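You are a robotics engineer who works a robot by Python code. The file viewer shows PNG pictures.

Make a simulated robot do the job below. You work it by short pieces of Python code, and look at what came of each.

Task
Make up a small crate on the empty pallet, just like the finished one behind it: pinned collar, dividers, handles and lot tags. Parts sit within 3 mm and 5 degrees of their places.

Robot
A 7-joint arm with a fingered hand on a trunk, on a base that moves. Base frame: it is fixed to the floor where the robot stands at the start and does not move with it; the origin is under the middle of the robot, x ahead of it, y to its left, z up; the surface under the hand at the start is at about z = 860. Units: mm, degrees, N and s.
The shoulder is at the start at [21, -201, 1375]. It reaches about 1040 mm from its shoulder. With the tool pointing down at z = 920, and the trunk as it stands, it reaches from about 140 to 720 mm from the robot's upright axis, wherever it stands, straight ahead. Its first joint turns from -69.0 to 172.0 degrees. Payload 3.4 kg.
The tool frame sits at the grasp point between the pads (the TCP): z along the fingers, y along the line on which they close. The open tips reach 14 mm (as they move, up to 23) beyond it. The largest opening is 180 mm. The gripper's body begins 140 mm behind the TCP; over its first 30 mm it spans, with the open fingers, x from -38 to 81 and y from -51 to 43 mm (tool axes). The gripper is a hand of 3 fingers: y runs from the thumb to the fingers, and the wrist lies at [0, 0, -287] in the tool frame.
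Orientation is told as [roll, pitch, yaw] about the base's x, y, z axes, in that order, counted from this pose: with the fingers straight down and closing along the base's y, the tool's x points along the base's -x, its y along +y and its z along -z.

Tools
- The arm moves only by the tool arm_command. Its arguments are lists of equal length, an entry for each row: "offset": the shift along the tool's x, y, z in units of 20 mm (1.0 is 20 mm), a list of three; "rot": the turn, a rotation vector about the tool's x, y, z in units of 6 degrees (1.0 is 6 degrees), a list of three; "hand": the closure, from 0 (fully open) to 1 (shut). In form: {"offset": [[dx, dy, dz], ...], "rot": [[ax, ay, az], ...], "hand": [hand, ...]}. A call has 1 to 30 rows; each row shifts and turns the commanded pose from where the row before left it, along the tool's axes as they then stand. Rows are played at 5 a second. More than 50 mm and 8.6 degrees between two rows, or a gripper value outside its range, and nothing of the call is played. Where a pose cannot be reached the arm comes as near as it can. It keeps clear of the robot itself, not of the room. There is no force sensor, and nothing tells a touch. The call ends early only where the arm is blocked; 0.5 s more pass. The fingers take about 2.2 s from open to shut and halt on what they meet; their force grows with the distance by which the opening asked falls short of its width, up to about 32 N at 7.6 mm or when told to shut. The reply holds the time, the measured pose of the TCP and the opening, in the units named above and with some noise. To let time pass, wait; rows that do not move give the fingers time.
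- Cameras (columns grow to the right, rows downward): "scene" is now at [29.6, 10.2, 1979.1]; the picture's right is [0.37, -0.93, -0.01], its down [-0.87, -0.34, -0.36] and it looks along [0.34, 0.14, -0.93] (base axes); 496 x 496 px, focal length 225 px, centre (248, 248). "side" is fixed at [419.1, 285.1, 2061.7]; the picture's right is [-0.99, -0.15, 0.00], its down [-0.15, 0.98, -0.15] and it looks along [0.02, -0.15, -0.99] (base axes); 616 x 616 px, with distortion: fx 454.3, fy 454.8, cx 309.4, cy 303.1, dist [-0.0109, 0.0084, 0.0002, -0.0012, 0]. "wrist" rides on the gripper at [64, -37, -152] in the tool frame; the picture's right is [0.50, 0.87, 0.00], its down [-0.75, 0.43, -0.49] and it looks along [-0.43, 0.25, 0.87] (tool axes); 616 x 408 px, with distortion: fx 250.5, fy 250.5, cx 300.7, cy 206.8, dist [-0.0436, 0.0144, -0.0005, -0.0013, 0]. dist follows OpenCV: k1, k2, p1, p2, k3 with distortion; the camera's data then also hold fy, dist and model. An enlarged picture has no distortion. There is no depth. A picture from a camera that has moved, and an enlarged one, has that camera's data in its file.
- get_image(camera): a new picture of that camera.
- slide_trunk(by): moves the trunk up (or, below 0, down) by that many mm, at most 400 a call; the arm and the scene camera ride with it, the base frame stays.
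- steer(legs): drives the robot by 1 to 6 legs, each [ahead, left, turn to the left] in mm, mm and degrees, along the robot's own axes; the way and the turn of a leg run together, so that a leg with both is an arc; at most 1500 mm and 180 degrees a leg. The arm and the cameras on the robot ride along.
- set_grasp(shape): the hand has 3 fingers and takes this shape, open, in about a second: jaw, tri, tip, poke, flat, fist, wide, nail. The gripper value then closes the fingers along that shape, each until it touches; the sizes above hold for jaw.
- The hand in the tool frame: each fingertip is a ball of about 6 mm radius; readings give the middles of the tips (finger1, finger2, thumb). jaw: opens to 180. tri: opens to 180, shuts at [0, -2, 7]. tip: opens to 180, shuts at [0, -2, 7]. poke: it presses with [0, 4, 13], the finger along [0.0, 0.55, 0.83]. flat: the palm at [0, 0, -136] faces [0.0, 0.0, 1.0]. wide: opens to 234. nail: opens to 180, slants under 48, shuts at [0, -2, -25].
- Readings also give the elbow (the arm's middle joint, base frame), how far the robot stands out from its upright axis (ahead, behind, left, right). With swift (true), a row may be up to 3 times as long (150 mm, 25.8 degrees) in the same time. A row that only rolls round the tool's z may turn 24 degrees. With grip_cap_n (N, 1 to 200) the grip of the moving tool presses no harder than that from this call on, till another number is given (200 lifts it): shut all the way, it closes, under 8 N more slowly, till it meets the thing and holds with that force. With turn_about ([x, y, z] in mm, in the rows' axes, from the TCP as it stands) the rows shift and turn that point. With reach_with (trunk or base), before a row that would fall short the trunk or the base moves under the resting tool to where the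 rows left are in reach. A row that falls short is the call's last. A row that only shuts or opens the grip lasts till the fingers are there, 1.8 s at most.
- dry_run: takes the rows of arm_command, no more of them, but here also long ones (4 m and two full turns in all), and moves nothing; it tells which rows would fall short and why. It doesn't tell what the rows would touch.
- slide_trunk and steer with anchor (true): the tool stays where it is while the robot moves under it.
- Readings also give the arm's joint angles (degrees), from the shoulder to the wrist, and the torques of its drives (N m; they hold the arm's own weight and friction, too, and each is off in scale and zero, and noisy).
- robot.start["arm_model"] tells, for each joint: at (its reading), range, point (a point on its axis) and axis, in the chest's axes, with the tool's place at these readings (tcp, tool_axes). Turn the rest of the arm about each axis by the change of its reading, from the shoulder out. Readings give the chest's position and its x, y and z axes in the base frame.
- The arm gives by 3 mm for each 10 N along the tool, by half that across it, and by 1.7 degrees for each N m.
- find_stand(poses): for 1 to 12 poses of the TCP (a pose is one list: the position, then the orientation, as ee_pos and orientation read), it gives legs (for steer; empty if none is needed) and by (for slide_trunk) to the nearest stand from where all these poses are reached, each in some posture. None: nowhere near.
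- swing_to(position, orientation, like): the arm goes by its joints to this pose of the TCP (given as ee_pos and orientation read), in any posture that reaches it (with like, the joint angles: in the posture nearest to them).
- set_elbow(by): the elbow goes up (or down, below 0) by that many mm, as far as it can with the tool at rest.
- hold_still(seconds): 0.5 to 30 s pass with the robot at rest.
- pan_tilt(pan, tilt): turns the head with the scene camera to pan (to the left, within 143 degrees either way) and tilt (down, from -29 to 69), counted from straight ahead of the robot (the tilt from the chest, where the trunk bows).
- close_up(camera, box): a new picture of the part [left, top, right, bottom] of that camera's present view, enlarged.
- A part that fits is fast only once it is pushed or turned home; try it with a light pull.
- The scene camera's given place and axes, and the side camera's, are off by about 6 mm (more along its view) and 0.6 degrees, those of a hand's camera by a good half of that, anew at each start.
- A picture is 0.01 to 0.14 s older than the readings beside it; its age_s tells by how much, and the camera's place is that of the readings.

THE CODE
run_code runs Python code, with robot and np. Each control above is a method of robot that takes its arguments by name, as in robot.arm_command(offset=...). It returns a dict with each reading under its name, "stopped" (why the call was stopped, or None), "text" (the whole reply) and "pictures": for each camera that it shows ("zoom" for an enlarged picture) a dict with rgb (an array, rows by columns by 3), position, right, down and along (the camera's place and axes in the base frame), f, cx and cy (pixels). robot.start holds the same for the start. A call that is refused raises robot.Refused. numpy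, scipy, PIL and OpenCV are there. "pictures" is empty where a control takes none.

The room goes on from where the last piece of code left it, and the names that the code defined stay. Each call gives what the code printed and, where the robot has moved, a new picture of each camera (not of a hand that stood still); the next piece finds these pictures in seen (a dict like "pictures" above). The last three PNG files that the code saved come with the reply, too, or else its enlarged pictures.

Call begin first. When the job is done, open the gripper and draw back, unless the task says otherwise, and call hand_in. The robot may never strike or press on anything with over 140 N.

Request:
begin()

```text
The code runs in /workdir/runs/start0.
t: 0.0
ee_pos: [455.0, -389.4, 1124.0]
orientation: [0.1, 0.1, 0.1]
grip_width: 179.8
shape: jaw
fingertips: [[82.4, 48.3, 6.9], [-82.4, 48.3, 7.4], [0.1, -96.4, 7.2]]
joint angles: [82.3, 76.9, -74.7, 123.4, 92.5, -97.5, -43.6]
joint torques: [13.29, 2.83, 8.89, 0.13, -0.96, -0.04, -0.15]
elbow: [139.1, -570.1, 1365.7]
trunk travel left (down, up): [-480.0, 62.0]
robot x, y, heading: [0.9, 1.5, -0.2]
stands out: [547.0, 256.0, 238.0, 652.0]
chest position: [2.7, -7.3, 1373.6]
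chest axes: [[1.0, 0.0, -0.004], [0.0, 1.0, 0.0056], [0.004, -0.0056, 1.0]]
head pan, tilt: [21.6, 68.8]
at 0 s; pictures: scene, wrist, side
```

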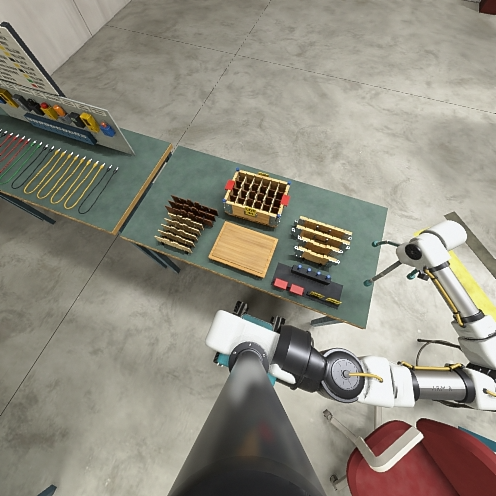

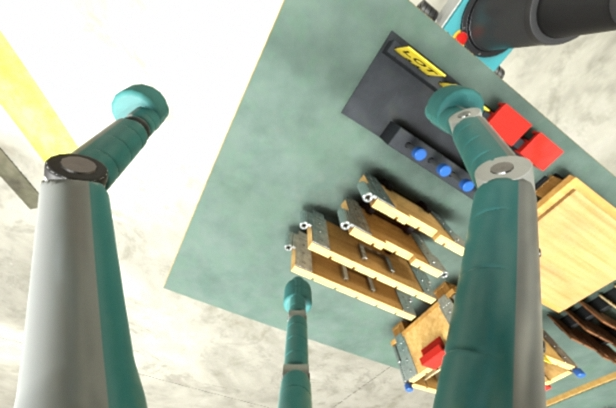

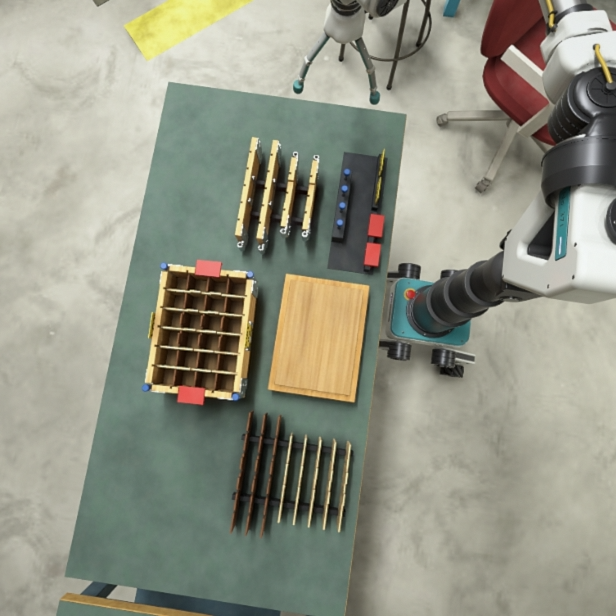

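```python
print(robot.start.keys())
print(robot.start['arm_model'])
for k,v in robot.start['pictures'].items():
    print(k,{a:b for a,b in v.items() if a!='rgb'})
r=robot.close_up(camera='side',box=[130,245,280,415])
print(r['text'])
print({a:b for a,b in r['pictures']['zoom'].items() if a!='rgb'}, r['pictures']['zoom']['rgb'].shape)
r=robot.close_up(camera='side',box=[220,125,400,285])
r=robot.close_up(camera='side',box=[215,390,375,550])
```

```text
dict_keys(['stopped', 'text', 't', 'ee_pos', 'orientation', 'grip_width', 'shape', 'fingertips', 'joint angles', 'joint torques', 'elbow', 'trunk travel left (down, up)', 'robot x, y, heading', 'stands out', 'chest position', 'chest axes', 'head pan, tilt', 'pictures', 'arm_model'])
{'at': [82.27, 76.91, -74.7, 123.38, 92.5, -97.53, -43.64], 'range': [[-66.0, 170.0], [-23.0, 147.0], [-147.0, 147.0], [2.0, 144.0], [-164.0, 164.0], [-115.0, 115.0], [-172.0, 172.0]], 'point': [[17.3, -118.3, 1.3], [17.3, -193.2, 1.7], [43.2, -305.7, -1.1], [134.7, -561.0, -3.4], [235.4, -501.6, 12.8], [448.5, -373.7, 44.1], [448.8, -374.3, -10.9]], 'axis': [[0.0, -1.0, 0.0056], [-0.1326, -0.0056, -0.9912], [0.2244, -0.9742, -0.0245], [-0.1269, -0.0542, 0.9904], [0.6834, 0.719, 0.1268], [0.7238, -0.6899, 0.0109], [0.0049, -0.0106, -0.9999]], 'slides': [False, False, False, False, False, False, False], 'tcp': [450.0, -376.7, -243.1], 'tool_axes': [[-1.0, -0.0002, -0.0049], [-0.0001, 0.9999, -0.0106], [0.0049, -0.0106, -0.9999]]}
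scene {'position': array([  29.6,   10.2, 1979.1]), 'right': array([ 0.3675, -0.93  , -0.006 ]), 'down': array([-0.8675, -0.3405, -0.3626]), 'along': array([ 0.3352,  0.1384, -0.9319]), 'f': 225.2, 'cx': 248.0, 'cy': 248.0, 'age_s': 0.045}
wrist {'position': array([ 390.2, -426.2, 1274.8]), 'right': array([-4.988e-01,  8.666e-01,  3.000e-04]), 'down': array([0.7546, 0.4341, 0.4921]), 'along': array([ 0.4263,  0.2458, -0.8705]), 'f': 250.5, 'cx': 300.7, 'cy': 206.8, 'fy': 250.5, 'dist': array([-0.0436,  0.0144, -0.0005, -0.0013,  0.    ]), 'model': 'radial', 'age_s': 0.02}
side {'position': array([ 419.1,  285.1, 2061.7]), 'right': array([-0.988 , -0.1541,  0.    ]), 'down': array([-0.1524,  0.9769, -0.1499]), 'along': array([ 0.0231, -0.1481, -0.9887]), 'f': 454.3, 'cx': 309.4, 'cy': 303.1, 'fy': 454.8, 'dist': array([-0.0109,  0.0084,  0.0002, -0.0012,  0.    ]), 'model': 'radial', 'age_s': 0.056}
3.62 times; it has an f, cx and cy of its own
{'position': array([ 419.1,  285.1, 2061.7]), 'right': array([-0.988 , -0.1541,  0.    ]), 'down': array([-0.1524,  0.9769, -0.1499]), 'along': array([ 0.0231, -0.1481, -0.9887]), 'f': 1646.6, 'cx': 686.3, 'cy': 210.4, 'age_s': 0.056} (616, 616, 3)
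at 0 s; pictures: 002_zoom.png, 003_zoom.png, 004_zoom.png
```

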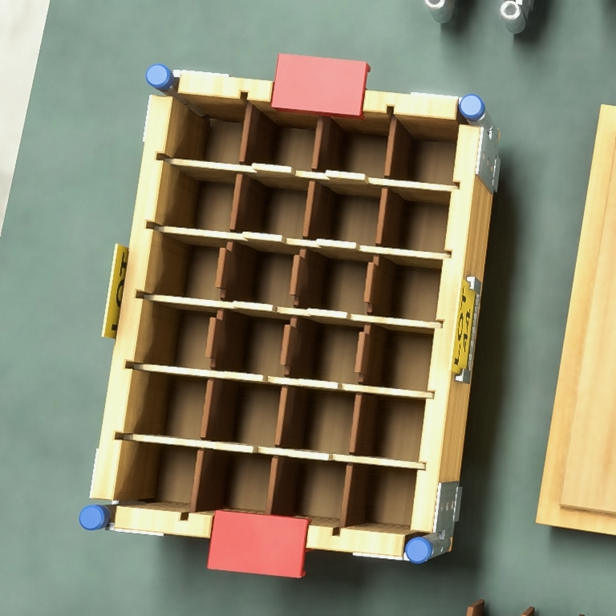

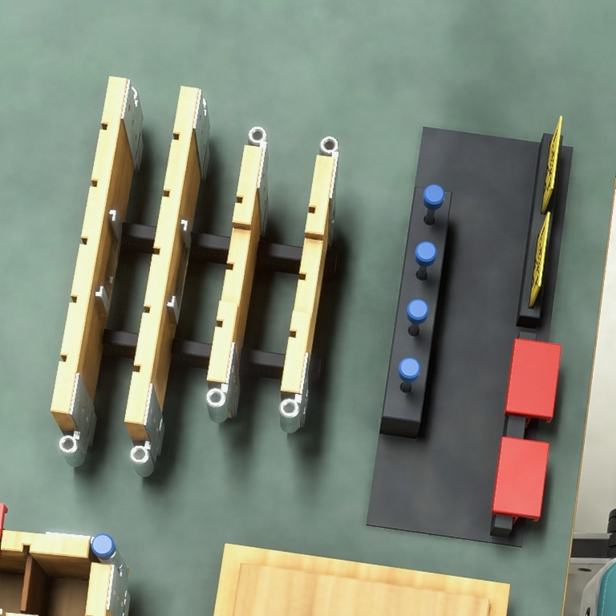

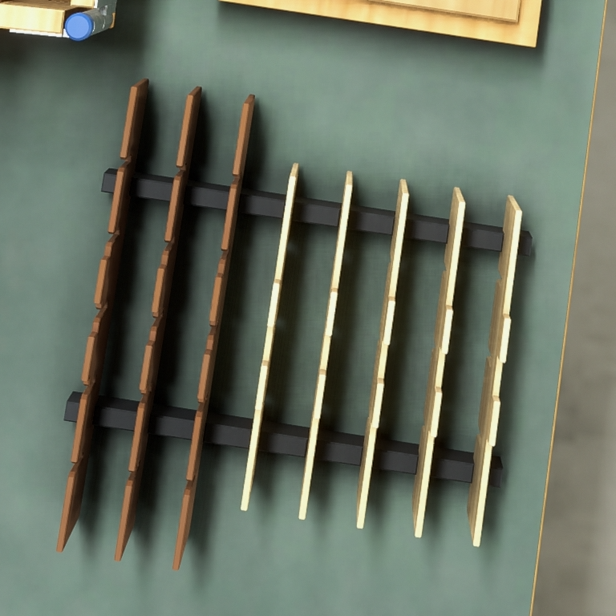

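```python
r=robot.close_up(camera='scene',box=[215,160,300,245])
r=robot.close_up(camera='scene',box=[265,210,365,310])
r=robot.close_up(camera='scene',box=[145,180,230,265])
```

```text
at 0 s; pictures: 005_zoom.png, 006_zoom.png, 007_zoom.png
```

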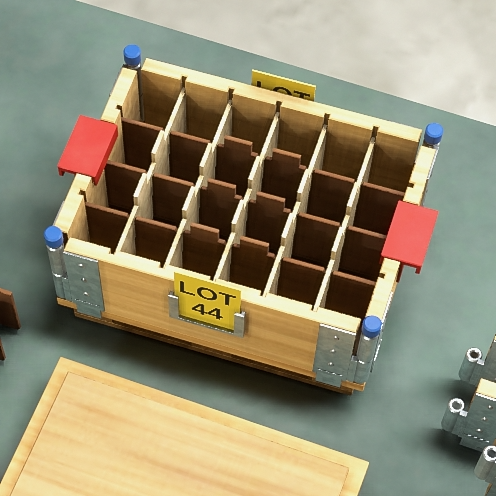

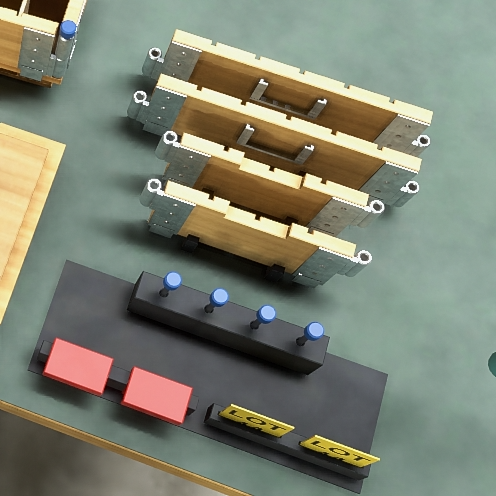

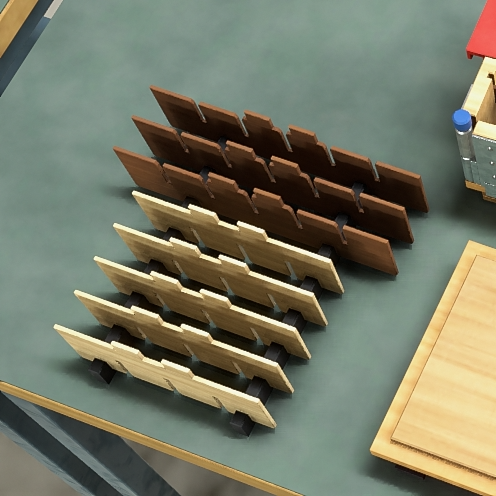

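```python
import cv2, pickle, os
from PIL import Image, ImageDraw
from scipy.spatial.transform import Rotation as Rot
from scipy.optimize import least_squares
np.set_printoptions(precision=2, suppress=True, linewidth=160)
def proj(c,P):
    P=np.atleast_2d(np.array(P,float))-c['position']
    x=P@c['right']; y=P@c['down']; z=P@c['along']
    x=x/z;y=y/z
    if 'dist' in c and c['dist'] is not None:
        k1,k2,p1,p2,k3=c['dist']; r2=x*x+y*y
        s=1+k1*r2+k2*r2**2+k3*r2**3
        x,y=x*s+2*p1*x*y+p2*(r2+2*x*x), y*s+p1*(r2+2*y*y)+2*p2*x*y
    return np.stack([c['f']*x+c['cx'],c.get('fy',c['f'])*y+c['cy']],1)
def ray(c,uv):
    u,v=uv
    x=(u-c['cx'])/c['f']; y=(v-c['cy'])/c.get('fy',c['f'])
    if 'dist' in c and c['dist'] is not None:
        k1,k2,p1,p2,k3=c['dist']; x0,y0=x,y
        for i in range(20):
            r2=x*x+y*y; s=1+k1*r2+k2*r2**2+k3*r2**3
            x,y=(x0-2*p1*x*y-p2*(r2+2*x*x))/s,(y0-p1*(r2+2*y*y)-2*p2*x*y)/s
    d=x*c['right']+y*c['down']+c['along']
    return d/np.linalg.norm(d)
def onz(c,uv,z):
    d=ray(c,uv); return c['position']+d*(z-c['position'][2])/d[2]
def tri(obs):
    A=np.zeros((3,3));b=np.zeros(3)
    for c,uv in obs:
        d=ray(c,uv);M=np.eye(3)-np.outer(d,d);A+=M;b+=M@c['position']
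    P=np.linalg.solve(A,b)
    return P,[np.linalg.norm(np.cross(P-c['position'],ray(c,uv))).round(2) for c,uv in obs]
PIC={}
def zoom(cam,box,name=None):
    r=robot.close_up(camera=cam,box=[int(round(b)) for b in box]); c=r['pictures']['zoom']
    if name: PIC[name]=c
    return c
a=zoom('side',[140,255,265,410],'s_crate')
b=zoom('scene',[215,160,300,245],'h_crate')
c=zoom('side',[255,265,385,410],'s_pal')
print(os.listdir('.'))
```

```text
['now.json', '.link', '.new', '.mark', '.shown', 'printed.txt', 'pics']
at 0 s; pictures: 008_zoom.png, 009_zoom.png, 010_zoom.png
```

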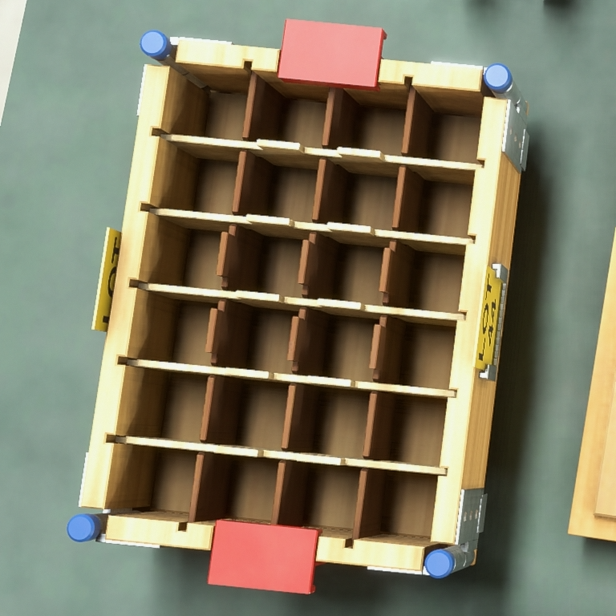

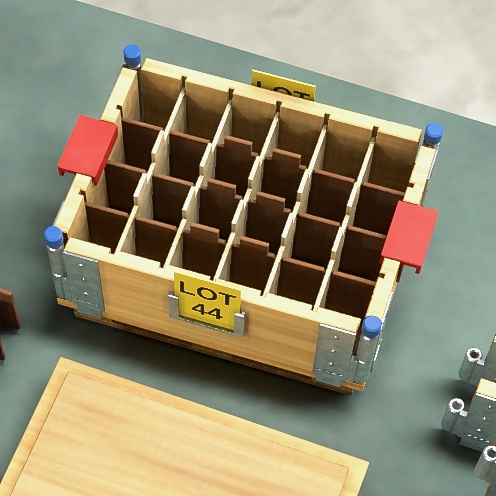

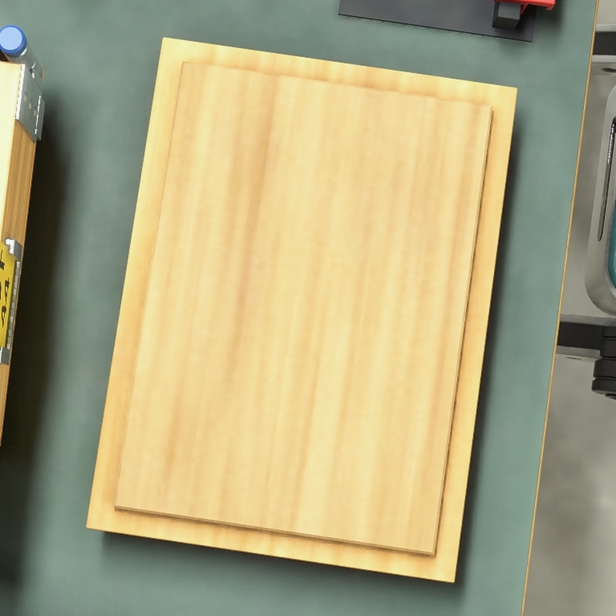

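```python
S=PIC['s_crate'];H=PIC['h_crate']
for n,s,h in [('far-y',(155,44),(434,131)),('near-y',(497,77),(372,324)),('far+y',(82,527),(132,52)),('near+y',(439,562),(53,234))]:
    print(n,tri([(S,s),(H,h)]))
Pl=PIC['s_pal']
print(tri([(Pl,(163,38)),(H,(368,462))]))
print(tri([(Pl,(87,527)),(H,(61,358))]))
for uv in [(163,38),(517,88),(454,582),(87,527),(183,62),(491,106),(434,552),(116,506)]:
    print(onz(Pl,uv,880))
import inspect
print([m for m in dir(robot) if not m.startswith('_')])
```

```text
far-y (array([ 801.6 ,   90.19, 1002.6 ]), [np.float64(1.69), np.float64(1.69)])
near-y (array([ 595.04,   78.57, 1002.18]), [np.float64(1.5), np.float64(1.5)])
far+y (array([ 785.82,  376.95, 1001.61]), [np.float64(1.36), np.float64(1.36)])
near+y (array([ 578.18,  364.82, 1003.23]), [np.float64(1.05), np.float64(1.05)])
(array([519.26,  43.68, 901.94]), [np.float64(1.36), np.float64(1.36)])
(array([516.26, 341.94, 899.1 ]), [np.float64(1.55), np.float64(1.55)])
[520.4   40.31 880.  ]
[297.33  37.72 880.  ]
[294.08 342.23 880.  ]
[516.96 344.17 880.  ]
[505.59  53.49 880.  ]
[311.78  51.5  880.  ]
[308.42 326.6  880.  ]
[501.76 329.2  880.  ]
['Refused', 'start']
at 0 s; pictures: none, as the robot has not moved
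```

```python
import time
sd=robot.start['pictures']['side']
for n,uv,z in [('longwall1',(247,192),960),('longwall2',(269,195),960),('short1',(290,192),960),('short2',(312,196),960),('pin0',(346,172),950),('pin3',(339,222),950),('tag0',(383,165),930),('hand1',(372,255),900),('dark0',(242,472),950),('light4',(345,486),950)]:
    print(n,onz(sd,uv,z))
for ps in [[[300,191,1000,0,0,90],[515,191,1000,0,0,-90],[407,40,1000,0,0,0],[407,340,1000,0,0,180],[610,-40,960,0,0,90],[290,-140,920,0,0,90],[300,560,950,0,0,90],[560,560,950,0,0,90],[560,560,1150,0,0,90]]]:
    print(robot.find_stand(poses=ps)['text'])
```

```text
longwall1 [ 645.96 -138.11  960.  ]
longwall2 [ 589.23 -138.84  960.  ]
short1 [ 537.71 -155.01  960.  ]
short2 [ 480.68 -153.11  960.  ]
pin0 [ 404.15 -235.23  950.  ]
pin3 [402.73 -99.12 950.  ]
tag0 [ 309.88 -279.24  930.  ]
hand1 [303.22 -40.6  900.  ]
dark0 [539.37 538.31 950.  ]
light4 [296.14 532.27 950.  ]
legs: [[75.0, 450.0, 0.0]]
by: 0.0
at 0 s; pictures: scene, wrist, side
```

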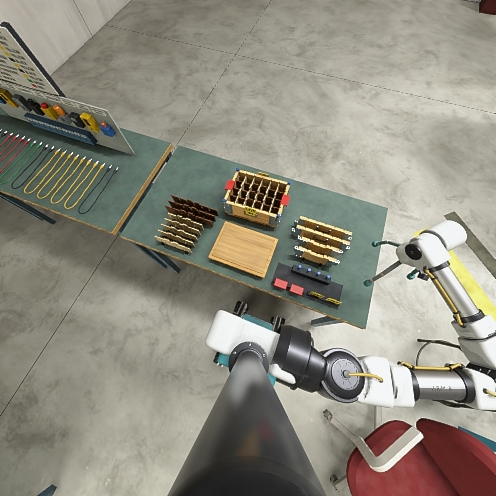

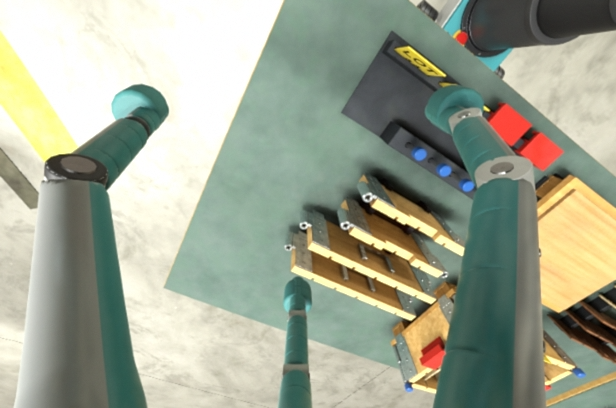

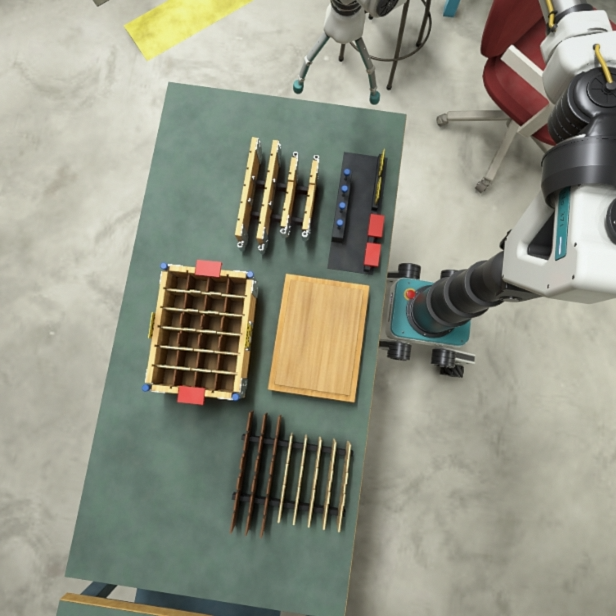

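```python
R0=np.diag([-1.,1,-1])
def o2R(o): return Rot.from_euler('xyz',o,degrees=True).as_matrix()@R0
def R2o(R): return Rot.from_matrix(R@R0).as_euler('xyz',degrees=True)
ST={'last':robot.start,'hand':0.0}
def upd(r):
    if 'ee_pos' in r: ST['last']=r
    return r
def cur():
    r=ST['last']; return np.array(r['ee_pos'],float),o2R(r['orientation'])
def brief(r=None):
    r=r or ST['last']
    print('t',r.get('t'),'pos',r['ee_pos'],'ori',r['orientation'],'w',r['grip_width'],'stop',r['stopped'],'\n   q',r['joint angles'],'elb',r['elbow'],'tips',r['fingertips'])
def mkrows(p0,Ra,p1,Rb,step=35,astep=8,n=None):
    rv=Rot.from_matrix(Ra.T@Rb).as_rotvec()
    d=np.linalg.norm(p1-p0); a=np.degrees(np.linalg.norm(rv))
    n=n or max(1,int(np.ceil(d/step)),int(np.ceil(a/astep)))
    off=[];rot=[];R=Ra.copy()
    for i in range(n):
        off.append((R.T@(p1-p0)/n/20).tolist()); rot.append((np.degrees(rv)/n/6).tolist())
        R=R@Rot.from_rotvec(rv/n).as_matrix()
    return off,rot
def play(off,rot,hand,**kw):
    for i in range(0,len(off),30):
        r=upd(robot.arm_command(offset=off[i:i+30],rot=rot[i:i+30],hand=hand[i:i+30],**kw))
        if r['stopped']: print('STOPPED',r['stopped']); break
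    return r
def goto(p,o=None,step=35,astep=8,hand=None,**kw):
    p0,Ra=cur(); Rb=Ra if o is None else (o2R(o) if np.ndim(o)==1 else o)
    off,rot=mkrows(p0,Ra,np.array(p,float),Rb,step,astep)
    if hand is not None: ST['hand']=hand
    return play(off,rot,[ST['hand']]*len(off),**kw)
for i in range(4):
    r=robot.get_image(camera='wrist'); print(r['text'][:300], r.keys())
r=goto([500,-250,1124],[0,0,0]); print(r['text']); print(r['pictures'].keys())
```

```text
taken dict_keys(['stopped', 'text', 'taken', 'pictures'])
taken dict_keys(['stopped', 'text', 'taken', 'pictures'])
taken dict_keys(['stopped', 'text', 'taken', 'pictures'])
taken dict_keys(['stopped', 'text', 'taken', 'pictures'])
t: 2.3
ee_pos: [494.9, -249.3, 1126.3]
orientation: [0.2, 0.1, 0.1]
grip_width: 179.8
shape: jaw
fingertips: [[82.4, 48.3, 6.9], [-82.4, 48.3, 7.4], [0.1, -96.4, 7.2]]
joint angles: [82.2, 58.2, -74.6, 122.3, 91.0, -99.7, -26.4]
joint torques: [18.44, 1.69, 8.88, 0.54, -0.88, -0.13, -0.12]
elbow: [249.7, -510.9, 1357.4]
joints allow a turn about the tool's z of: [200.0, -140.0]
trunk travel left (down, up): [-480.0, 62.0]
robot x, y, heading: [0.9, 1.5, -0.2]
stands out: [588.0, 255.0, 238.0, 594.0]
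chest position: [4.0, -7.4, 1378.6]
chest axes: [[1.0, 0.0001, -0.0042], [0.0, 1.0, 0.0049], [0.0042, -0.0049, 1.0]]
head pan, tilt: [21.6, 68.8]
dict_keys([])
at 2 s; pictures: scene, wrist, side
```

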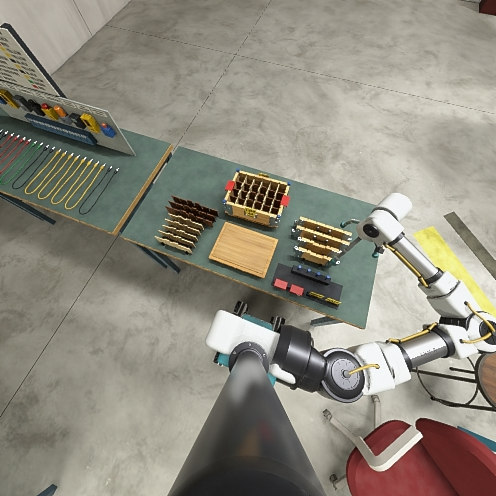

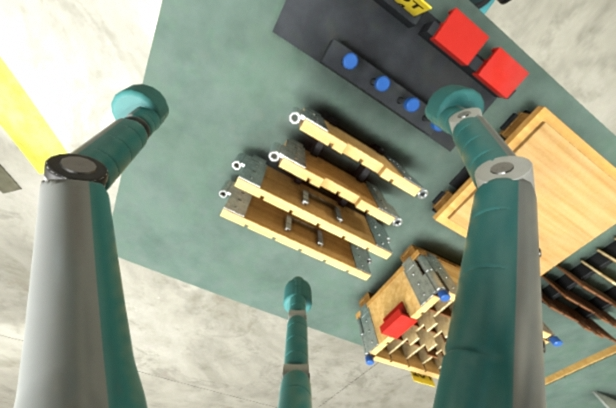

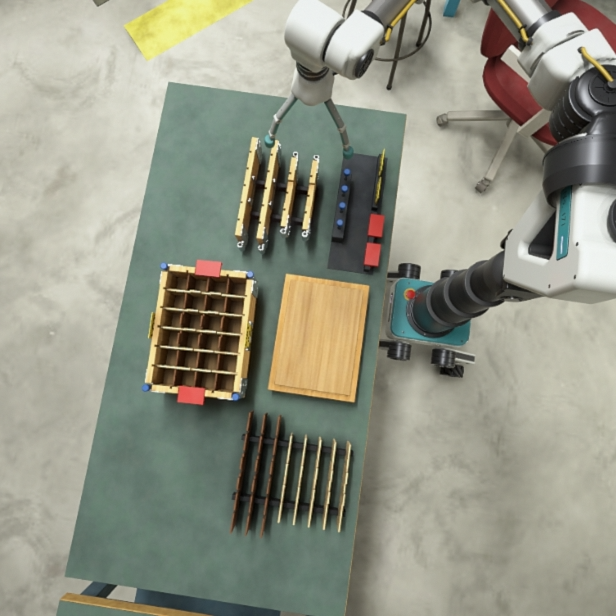

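```python
for i in range(4):
    r=upd(robot.hold_still(seconds=0.5)); brief()
    c=robot.get_image(camera='wrist')['pictures']['wrist']; print(c['position'],c['along']*100)
for i in range(3):
    r=upd(robot.arm_command(offset=[[0,0,0]],rot=[[0,0,0]],hand=[0])); brief()
```

```text
t 2.8 pos [494.9, -249.1, 1126.3] ori [0.2, 0.1, 0.1] w 179.8 stop None 
   q [82.2, 58.2, -74.6, 122.3, 91.0, -99.7, -26.4] elb [249.2, -510.2, 1357.8] tips [[82.4, 48.3, 6.9], [-82.4, 48.3, 7.4], [0.1, -96.4, 7.2]]
[ 430.8 -284.8 1279.1] [ 42.45  24.81 -87.08]
t 3.3 pos [495.0, -249.1, 1126.2] ori [0.2, 0.1, 0.1] w 179.8 stop None 
   q [82.2, 58.2, -74.6, 122.3, 91.0, -99.7, -26.4] elb [249.2, -510.2, 1357.8] tips [[82.4, 48.3, 6.9], [-82.4, 48.3, 7.4], [0.1, -96.4, 7.2]]
[ 430.9 -284.7 1279. ] [ 42.44  24.81 -87.08]
t 3.8 pos [495.0, -249.1, 1126.2] ori [0.2, 0.1, 0.1] w 179.8 stop None 
   q [82.2, 58.2, -74.6, 122.3, 91.0, -99.7, -26.4] elb [250.1, -512.8, 1356.2] tips [[82.4, 48.3, 6.9], [-82.4, 48.3, 7.4], [0.1, -96.4, 7.2]]
[ 430.9 -284.8 1279. ] [ 42.44  24.81 -87.08]
t 4.3 pos [495.0, -249.2, 1126.2] ori [0.2, 0.1, 0.1] w 179.8 stop None 
   q [82.2, 58.2, -74.6, 122.3, 91.0, -99.7, -26.4] elb [250.1, -512.8, 1356.2] tips [[82.4, 48.3, 6.9], [-82.4, 48.3, 7.4], [0.1, -96.4, 7.2]]
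[ 430.9 -284.9 1279. ] [ 42.44  24.81 -87.08]
t 4.6 pos [495.0, -249.2, 1126.2] ori [0.2, 0.1, 0.1] w 179.8 stop None 
   q [82.2, 58.2, -74.6, 122.3, 91.0, -99.7, -26.4] elb [250.1, -512.8, 1356.2] tips [[82.4, 48.3, 6.9], [-82.4, 48.3, 7.4], [0.1, -96.4, 7.2]]
t 4.9 pos [495.0, -249.2, 1126.2] ori [0.2, 0.1, 0.1] w 179.8 stop None 
   q [82.2, 58.2, -74.6, 122.3, 91.0, -99.7, -26.4] elb [250.1, -512.8, 1356.2] tips [[82.4, 48.3, 6.9], [-82.4, 48.3, 7.4], [0.1, -96.4, 7.2]]
t 5.2 pos [495.0, -249.2, 1126.2] ori [0.2, 0.1, 0.1] w 179.8 stop None 
   q [82.2, 58.2, -74.6, 122.3, 91.0, -99.7, -26.4] elb [250.1, -512.8, 1356.2] tips [[82.4, 48.3, 6.9], [-82.4, 48.3, 7.4], [0.1, -96.4, 7.2]]
at 5 s; pictures: scene, wrist, side
```

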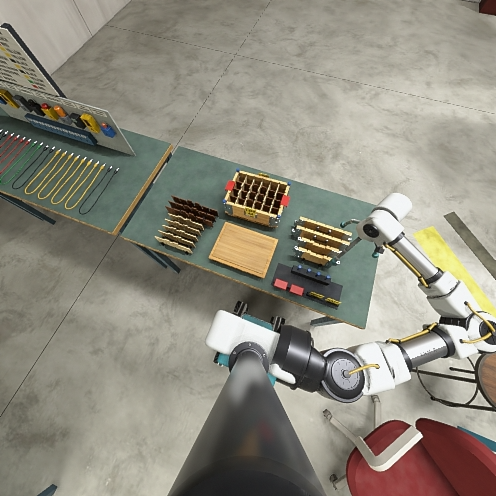

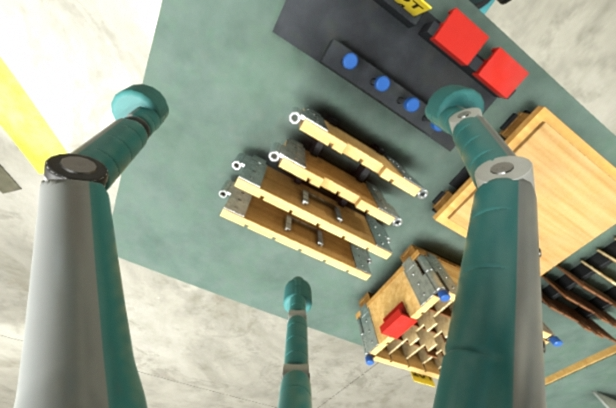

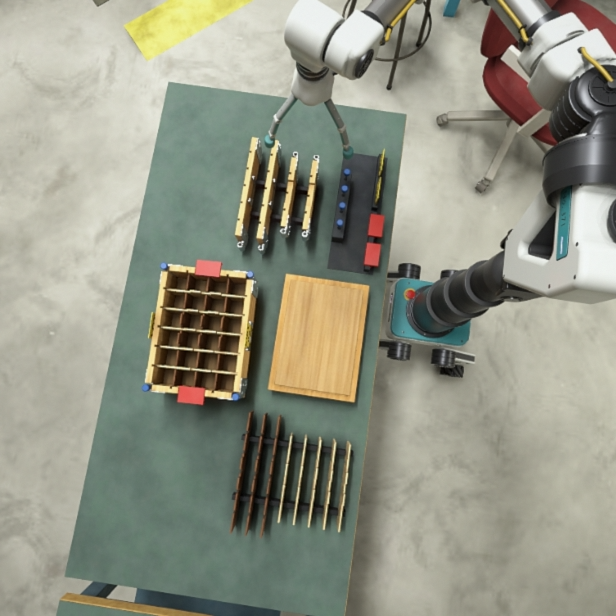

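```python
def camR(c): return np.stack([c['right'],c['down'],c['along']],1)
cmd=np.zeros(3)
rows=[]
for d in [(0,0,0),(10,0,0),(10,0,0),(0,10,0),(0,10,0),(0,0,10),(0,0,10),(-20,0,0),(0,-20,0),(0,0,-20),(1,0,0),(1,0,0),(1,0,0),(-1,0,0),(-1,0,0),(-1,0,0)]:
    cmd=cmd+d
    r=upd(robot.arm_command(offset=[(R0@np.array(d)/20).tolist()],rot=[[0,0,0]],hand=[0]))
    r=upd(robot.hold_still(seconds=0.5))
    c=robot.get_image(camera='wrist')['pictures']['wrist']
    print(cmd, np.array(r['ee_pos'])-cmd, r['orientation'], c['position']-cmd, (c['along']*100), r['chest position'])
```

```text
[0. 0. 0.] [ 495.  -249.2 1126.2] [0.2, 0.1, 0.1] [ 430.9 -284.8 1279. ] [ 42.44  24.81 -87.08] [4.1, -7.2, 1378.6]
[10.  0.  0.] [ 496.2 -246.7 1124.7] [0.2, 0.1, 0.1] [ 431.8 -285.2 1276.4] [ 42.48  24.73 -87.09] [4.1, -7.2, 1378.6]
[20.  0.  0.] [ 496.8 -247.5 1125.1] [0.2, 0.1, 0.1] [ 434.2 -286.1 1276. ] [ 42.42  24.64 -87.14] [4.2, -7.1, 1378.6]
[20. 10.  0.] [ 497.3 -247.9 1124.4] [0.2, 0.1, 0.1] [ 433.9 -286.1 1277.6] [ 42.57  24.72 -87.05] [4.3, -7.0, 1378.6]
[20. 20.  0.] [ 498.4 -249.7 1126.8] [0.2, 0.1, 0.1] [ 434.1 -285.9 1279. ] [ 42.49  24.66 -87.09] [4.3, -6.9, 1378.6]
[20. 20. 10.] [ 498.8 -248.4 1126.8] [0.2, 0.1, 0.1] [ 433.8 -285.7 1279.3] [ 42.43  24.79 -87.1 ] [4.3, -6.9, 1378.6]
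[20. 20. 20.] [ 499.  -248.4 1125.2] [0.2, 0.1, 0.1] [ 435.2 -286.3 1276.3] [ 42.35  24.74 -87.15] [4.4, -7.0, 1378.6]
[ 0. 20. 20.] [ 498.8 -248.2 1124.1] [0.0, 0.1, -0.1] [ 434.5 -284.9 1276.6] [ 42.42  24.62 -87.14] [3.9, -6.5, 1379.0]
[ 0.  0. 20.] [ 498.4 -249.3 1125. ] [-0.3, -0.1, 0.0] [ 435.7 -284.8 1275.6] [ 42.68  24.31 -87.1 ] [4.2, -6.6, 1379.0]
[0. 0. 0.] [ 499.3 -250.9 1124.8] [-0.3, -0.1, 0.0] [ 435.5 -285.9 1277.1] [ 42.79  24.43 -87.01] [4.1, -6.6, 1379.0]
[1. 0. 0.] [ 498.6 -249.1 1125.2] [-0.3, -0.1, 0.0] [ 433.7 -285.4 1276.9] [ 42.71  24.28 -87.1 ] [4.1, -6.6, 1379.0]
[2. 0. 0.] [ 498.4 -248.6 1124.4] [-0.3, -0.1, 0.0] [ 434.4 -287.2 1277.5] [ 42.86  24.32 -87.02] [4.2, -6.6, 1379.0]
[3. 0. 0.] [ 499.4 -249.7 1126.4] [-0.3, -0.1, 0.0] [ 435.1 -285.2 1278.1] [ 42.73  24.44 -87.05] [4.2, -6.6, 1379.0]
[2. 0. 0.] [ 499.4 -248.7 1123.9] [-0.3, -0.1, 0.0] [ 434.  -285.4 1276.7] [ 42.76  24.38 -87.05] [4.2, -6.6, 1379.0]
[1. 0. 0.] [ 499.9 -248.5 1123.6] [-0.3, -0.1, 0.0] [ 434.5 -285.2 1276.3] [ 42.76  24.38 -87.04] [4.2, -6.6, 1379.0]
[0. 0. 0.] [ 498.2 -249.1 1126.4] [-0.3, -0.1, 0.0] [ 434.3 -285.8 1278.1] [ 42.55  24.34 -87.16] [4.1, -6.6, 1379.0]
at 24 s; pictures: scene, wrist, side
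```

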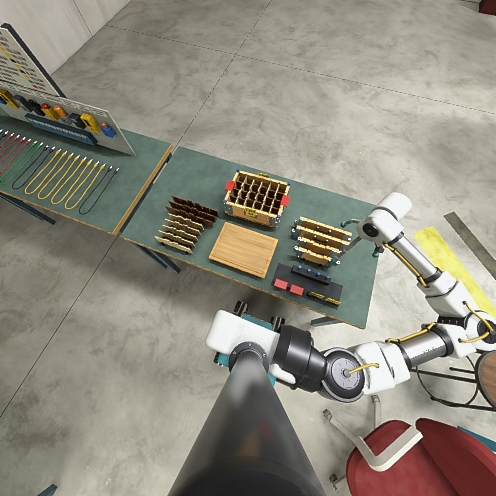

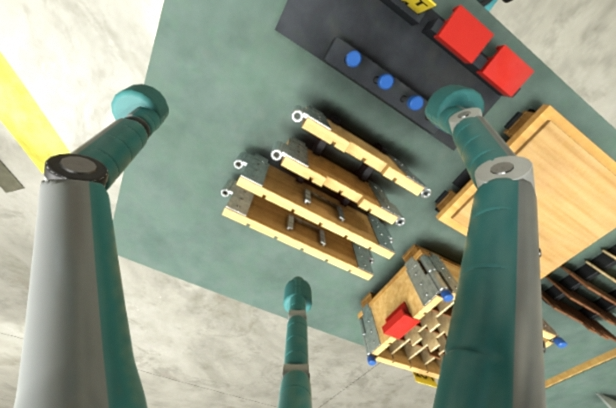

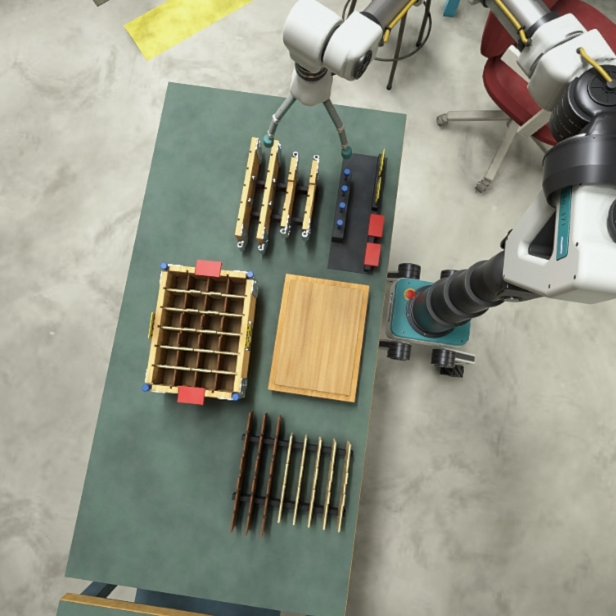

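```python
a=zoom('wrist',[210,90,440,290])
print(a['rgb'].shape,a['f'])
b=zoom('wrist',[215,100,335,220])
c=zoom('wrist',[345,240,465,400])
```

```text
(411, 616, 3) 504.3
at 24 s; pictures: 080_zoom.png, 081_zoom.png, 082_zoom.png
```

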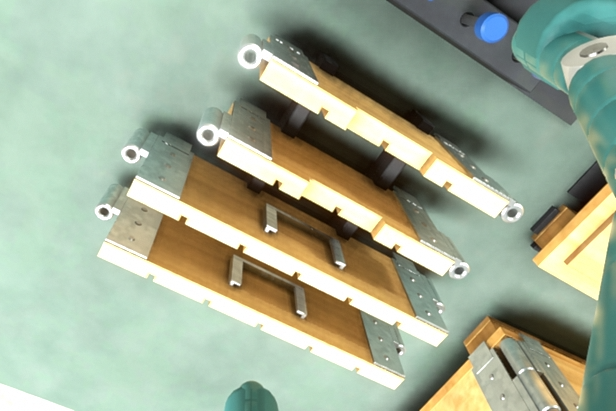

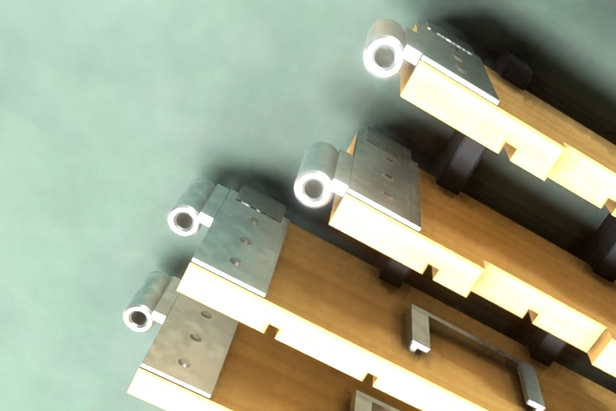

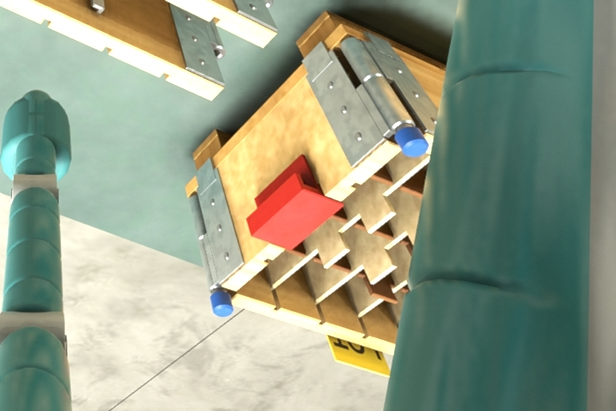

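```python
def sethand(h,**kw):
    ST['hand']=h
    return upd(robot.arm_command(offset=[[0,0,0]],rot=[[0,0,0]],hand=[h],**kw))
TAB={}
for shape in ['jaw','tri','tip','nail']:
    if shape!='jaw': upd(robot.set_grasp(shape=shape))
    TAB[shape]=[]
    for h in [0.3,0.5,0.6,0.7,0.75,0.8,0.85,0.9,0.95,1.0]:
        r=sethand(h); r=upd(robot.hold_still(seconds=0.5))
        TAB[shape].append((h,r['grip_width'],r['fingertips']))
        print(shape,h,r['grip_width'],r['fingertips'])
        if h==0.85 and shape in('jaw','tip','nail'):
            zoom('wrist',[150,100,450,330])
    sethand(0)
upd(robot.set_grasp(shape='jaw')); sethand(0.85)
```

```text
jaw 0.3 125.3 [[60.8, 35.0, 6.9], [-60.5, 35.5, 7.0], [0.3, -68.3, 7.5]]
jaw 0.5 89.7 [[44.1, 26.0, 6.4], [-44.4, 25.4, 6.5], [-0.1, -51.4, 7.3]]
jaw 0.6 72.3 [[36.5, 21.2, 7.3], [-36.8, 20.9, 7.1], [-0.2, -42.9, 7.2]]
jaw 0.7 53.4 [[29.2, 16.8, 6.9], [-29.1, 17.3, 6.8], [-0.1, -33.6, 7.3]]
jaw 0.75 42.9 [[24.9, 13.7, 6.3], [-24.8, 14.1, 7.1], [0.0, -28.0, 8.0]]
jaw 0.8 36.6 [[21.2, 11.2, 7.0], [-20.9, 11.8, 6.8], [-0.3, -23.9, 7.3]]
jaw 0.85 26.3 [[17.4, 10.0, 6.5], [-16.7, 9.9, 5.9], [-0.1, -20.2, 8.0]]
jaw 0.9 19.5 [[12.4, 8.6, 6.5], [-12.7, 7.5, 7.0], [-0.2, -15.7, 6.7]]
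jaw 0.95 9.3 [[9.4, 6.0, 7.0], [-8.7, 5.1, 7.3], [-0.1, -10.4, 6.7]]
jaw 1.0 0.3 [[3.2, 4.9, 6.5], [-2.9, 3.5, 6.3], [0.1, -1.3, 4.0]]
tri 0.3 126.9 [[60.0, 35.1, 8.0], [-59.9, 34.3, 8.1], [0.0, -68.7, 7.6]]
tri 0.5 89.1 [[44.4, 25.9, 7.2], [-45.2, 24.8, 6.9], [0.2, -51.4, 7.1]]
tri 0.6 71.9 [[35.7, 20.4, 6.7], [-36.3, 20.7, 7.7], [-0.7, -42.2, 6.5]]
tri 0.7 54.3 [[28.9, 17.2, 6.8], [-29.0, 17.3, 7.0], [-0.5, -33.0, 7.3]]
tri 0.75 44.7 [[24.3, 14.3, 6.3], [-25.1, 14.5, 7.9], [0.1, -29.2, 6.4]]
tri 0.8 36.1 [[20.7, 12.0, 7.3], [-21.6, 11.8, 6.8], [-0.3, -24.2, 7.4]]
tri 0.85 26.9 [[17.5, 9.8, 6.8], [-17.1, 10.3, 6.5], [0.5, -20.3, 6.7]]
tri 0.9 18.9 [[13.2, 8.0, 7.0], [-13.0, 7.2, 6.8], [-0.6, -16.4, 7.3]]
tri 0.95 8.6 [[9.8, 5.4, 8.4], [-9.3, 5.0, 6.9], [0.3, -11.5, 7.4]]
tri 1.0 0.1 [[3.0, 3.9, 7.6], [-2.9, 3.9, 7.1], [-0.2, -0.6, 3.5]]
tip 0.3 126.5 [[60.0, 34.9, 6.6], [-59.1, 35.3, 8.0], [-0.5, -69.4, 7.2]]
tip 0.5 90.9 [[44.1, 26.5, 7.2], [-45.7, 26.2, 7.1], [0.4, -51.9, 7.2]]
tip 0.6 71.6 [[37.8, 20.4, 6.0], [-35.8, 21.2, 7.2], [-0.3, -42.4, 7.0]]
tip 0.7 54.3 [[28.3, 15.9, 6.7], [-28.4, 15.7, 7.2], [0.3, -32.6, 6.7]]
tip 0.75 44.9 [[25.0, 15.7, 7.3], [-24.2, 14.1, 6.5], [-1.0, -28.7, 6.8]]
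tip 0.8 35.0 [[21.8, 11.6, 6.8], [-20.3, 12.0, 6.7], [0.7, -22.7, 8.0]]
tip 0.85 27.7 [[17.7, 9.9, 7.4], [-17.2, 10.3, 7.0], [0.2, -20.2, 6.5]]
tip 0.9 18.8 [[13.1, 7.9, 7.8], [-13.7, 7.2, 6.3], [0.5, -15.7, 7.8]]
tip 0.95 10.0 [[9.3, 5.0, 6.9], [-8.6, 5.5, 6.6], [0.6, -11.0, 7.0]]
tip 1.0 0.0 [[4.2, 2.2, 6.4], [-2.0, 4.8, 6.4], [-0.1, -1.2, 4.3]]
nail 0.3 126.1 [[59.8, 34.8, 7.2], [-60.1, 35.3, 7.1], [-0.2, -68.7, 6.7]]
nail 0.5 89.9 [[43.5, 24.7, 6.6], [-45.5, 25.8, 7.1], [0.5, -50.3, 6.7]]
nail 0.6 71.8 [[37.1, 20.6, 6.7], [-37.2, 20.3, 7.0], [-0.1, -42.4, 7.6]]
nail 0.7 53.8 [[28.5, 17.4, -16.8], [-29.2, 16.3, -16.3], [-0.3, -32.8, -17.3]]
nail 0.75 45.0 [[25.0, 13.9, -25.3], [-24.6, 14.5, -25.2], [0.1, -28.8, -25.5]]
nail 0.8 35.7 [[21.4, 11.8, -24.8], [-21.1, 12.1, -25.1], [0.2, -23.1, -25.2]]
nail 0.85 26.9 [[17.1, 10.4, -23.0], [-17.3, 9.8, -24.6], [-1.1, -20.1, -25.2]]
nail 0.9 17.5 [[13.5, 7.1, -25.2], [-12.3, 8.5, -25.0], [0.0, -15.3, -25.2]]
nail 0.95 8.8 [[8.2, 4.6, -24.3], [-9.9, 5.0, -24.8], [0.1, -11.7, -24.6]]
nail 1.0 0.4 [[3.7, 3.1, -25.6], [-3.2, 2.3, -25.6], [-0.6, -2.7, -27.6]]
at 99 s; pictures: scene, wrist, side, 097_zoom.png, 142_zoom.png, 165_zoom.png
```

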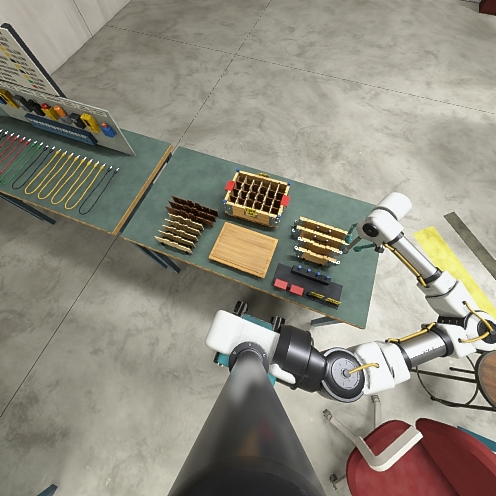

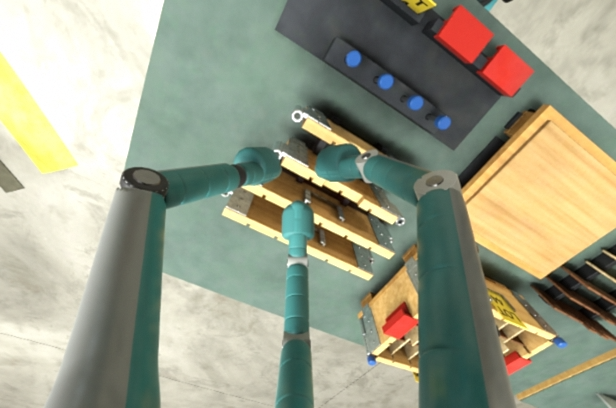

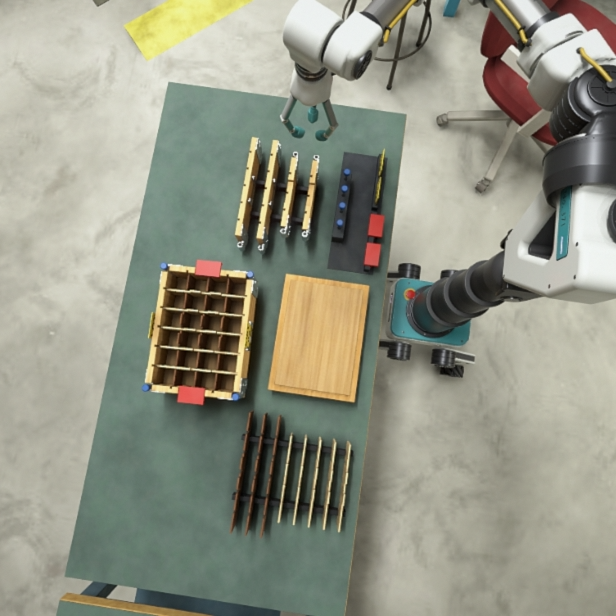

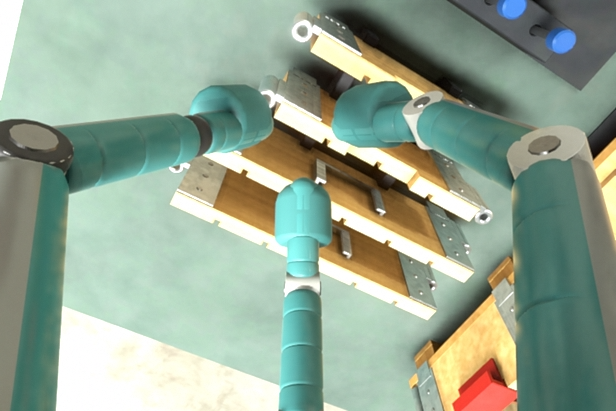

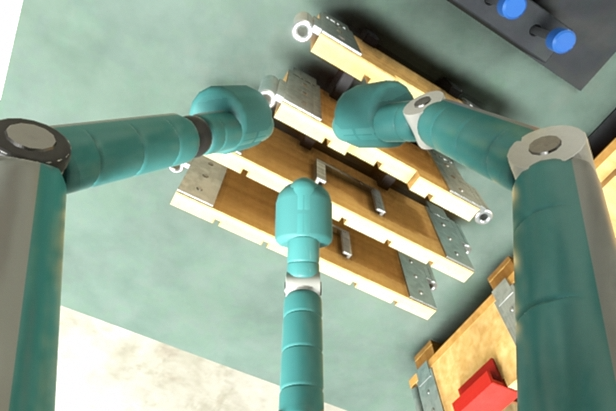

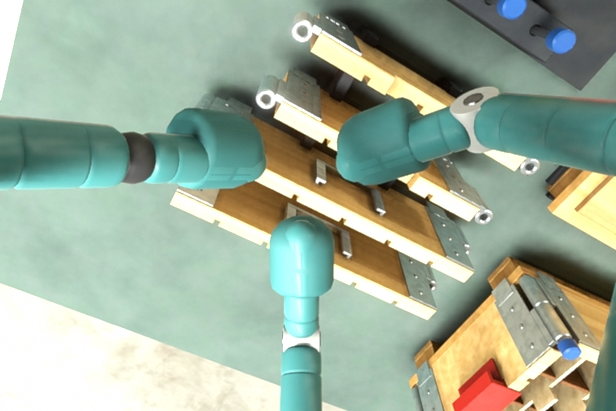

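```python
def dry(p,o):
    p0,Ra=cur(); Rb=o2R(o) if np.ndim(o)==1 else o
    off,rot=mkrows(p0,Ra,np.array(p,float),Rb,n=10)
    r=robot.dry_run(offset=off,rot=rot,hand=[ST['hand']]*10); return r['text']
goto([500,-250,1250],[0,0,0]); brief()
Rh=np.array([[0,0,1.],[1,0,0],[0,1,0]]).T  # tool x up, y along +x, z along +y
print(np.linalg.det(Rh),R2o(Rh))
print(dry([500,50,1450],Rh))
Rh2=np.array([[0,0,-1.],[-1,0,0],[0,1,0]]).T
print(dry([500,50,1450],Rh2))
```

```text
t 100.2 pos [497.6, -249.5, 1250.2] ori [0.3, 0.1, 0.0] w 24.9 stop None 
   q [98.5, 56.1, -75.1, 116.9, 104.5, -106.9, -26.4] elb [257.3, -504.4, 1430.5] tips [[16.8, 10.3, 8.0], [-17.1, 10.9, 8.2], [-0.7, -20.0, 8.2]]
solution.py:74: UserWarning: Gimbal lock detected. Setting third angle to zero since it is not possible to uniquely determine all angles.
1.0 [90. 90.  0.]
every row is in reach
fingertips at the last pose, as now bent (base frame): [[512.0, 58.0, 1465.0], [513.0, 58.0, 1431.0], [482.0, 58.0, 1447.0]]
every row is in reach
fingertips at the last pose, as now bent (base frame): [[493.0, 58.0, 1430.0], [493.0, 58.0, 1464.0], [523.0, 58.0, 1447.0]]
at 100 s; pictures: scene, wrist, side
```

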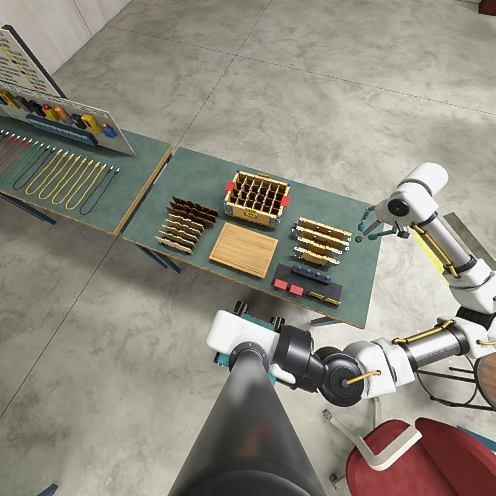

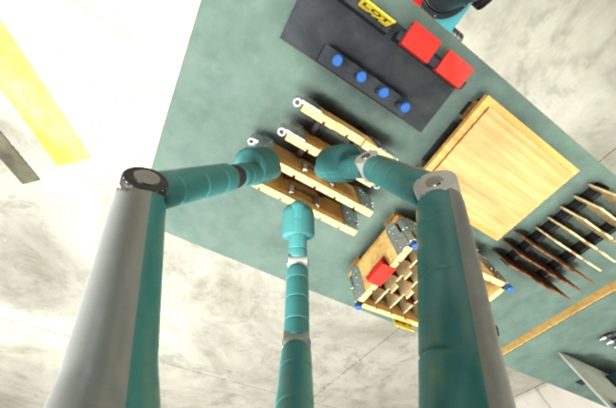

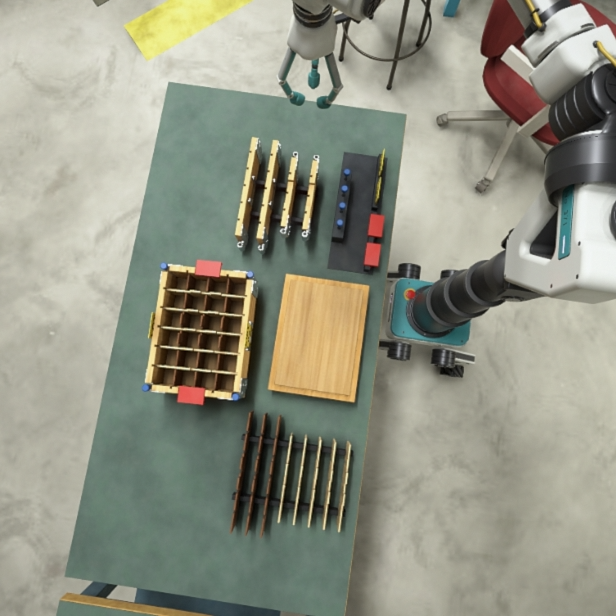

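```python
goto([500,50,1450],Rh); upd(robot.hold_still(seconds=0.5)); brief()
def zoom_at(cam,P,half,name=None,c=None):
    c=c or robot.get_image(camera=cam)['pictures'][cam]
    u,v=proj(c,P)[0]
    asp=c['rgb'].shape[0]/c['rgb'].shape[1]
    H_,W_=c['rgb'].shape[:2]
    u=np.clip(u,half,W_-half); v=np.clip(v,half*asp,H_-half*asp)
    return zoom(cam,[u-half,v-half*asp,u+half,v+half*asp],name)
def tool2w(q,pose=None):
    p,R=pose or cur(); return p+np.atleast_2d(q)@R.T
def show(c,name,pts=None,lines=None,scale=1,col=(255,0,255)):
    im=Image.fromarray(c['rgb']).resize((int(c['rgb'].shape[1]*scale),int(c['rgb'].shape[0]*scale)),Image.BICUBIC); d=ImageDraw.Draw(im)
    if lines is not None:
        for a,b in lines:
            P=np.linspace(a,b,8)
            if ((P-c['position'])@c['along']).min()<10: continue
            uv=(proj(c,P)+0.5)*scale-0.5
            d.line([tuple(x) for x in uv],fill=col,width=1)
    if pts is not None:
        for u,v in (proj(c,pts)+0.5)*scale-0.5: d.ellipse([u-2,v-2,u+2,v+2],outline=(255,0,0))
    im.save(name+'.png')
def fing_view(name):
    c=zoom_at('side',tool2w([0,0,-40])[0],55)
    L=[]
    for y in range(-60,61,10): L.append((tool2w([0,y,-100])[0],tool2w([0,y,20])[0]))
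    for z in range(-100,21,10): L.append((tool2w([0,-60,z])[0],tool2w([0,60,z])[0]))
    show(c,name,pts=tool2w(ST['last']['fingertips']),lines=L,scale=1.5,col=(255,255,0))
fing_view('f1')
sethand(0.95);upd(robot.hold_still(seconds=0.5)); fing_view('f2')
sethand(0.7);upd(robot.hold_still(seconds=0.5)); fing_view('f3')
```

```text
t 104.7 pos [501.6, 48.3, 1447.0] ori [51.0, 89.8, -38.9] w 24.9 stop None 
   q [90.1, 54.8, -65.1, 113.1, 155.5, -37.0, 40.4] elb [266.1, -499.8, 1357.4] tips [[16.8, 10.3, 8.0], [-17.1, 10.9, 8.2], [-0.7, -20.0, 8.2]]
at 108 s; pictures: scene, wrist, side, f1.png, f2.png, f3.png
```

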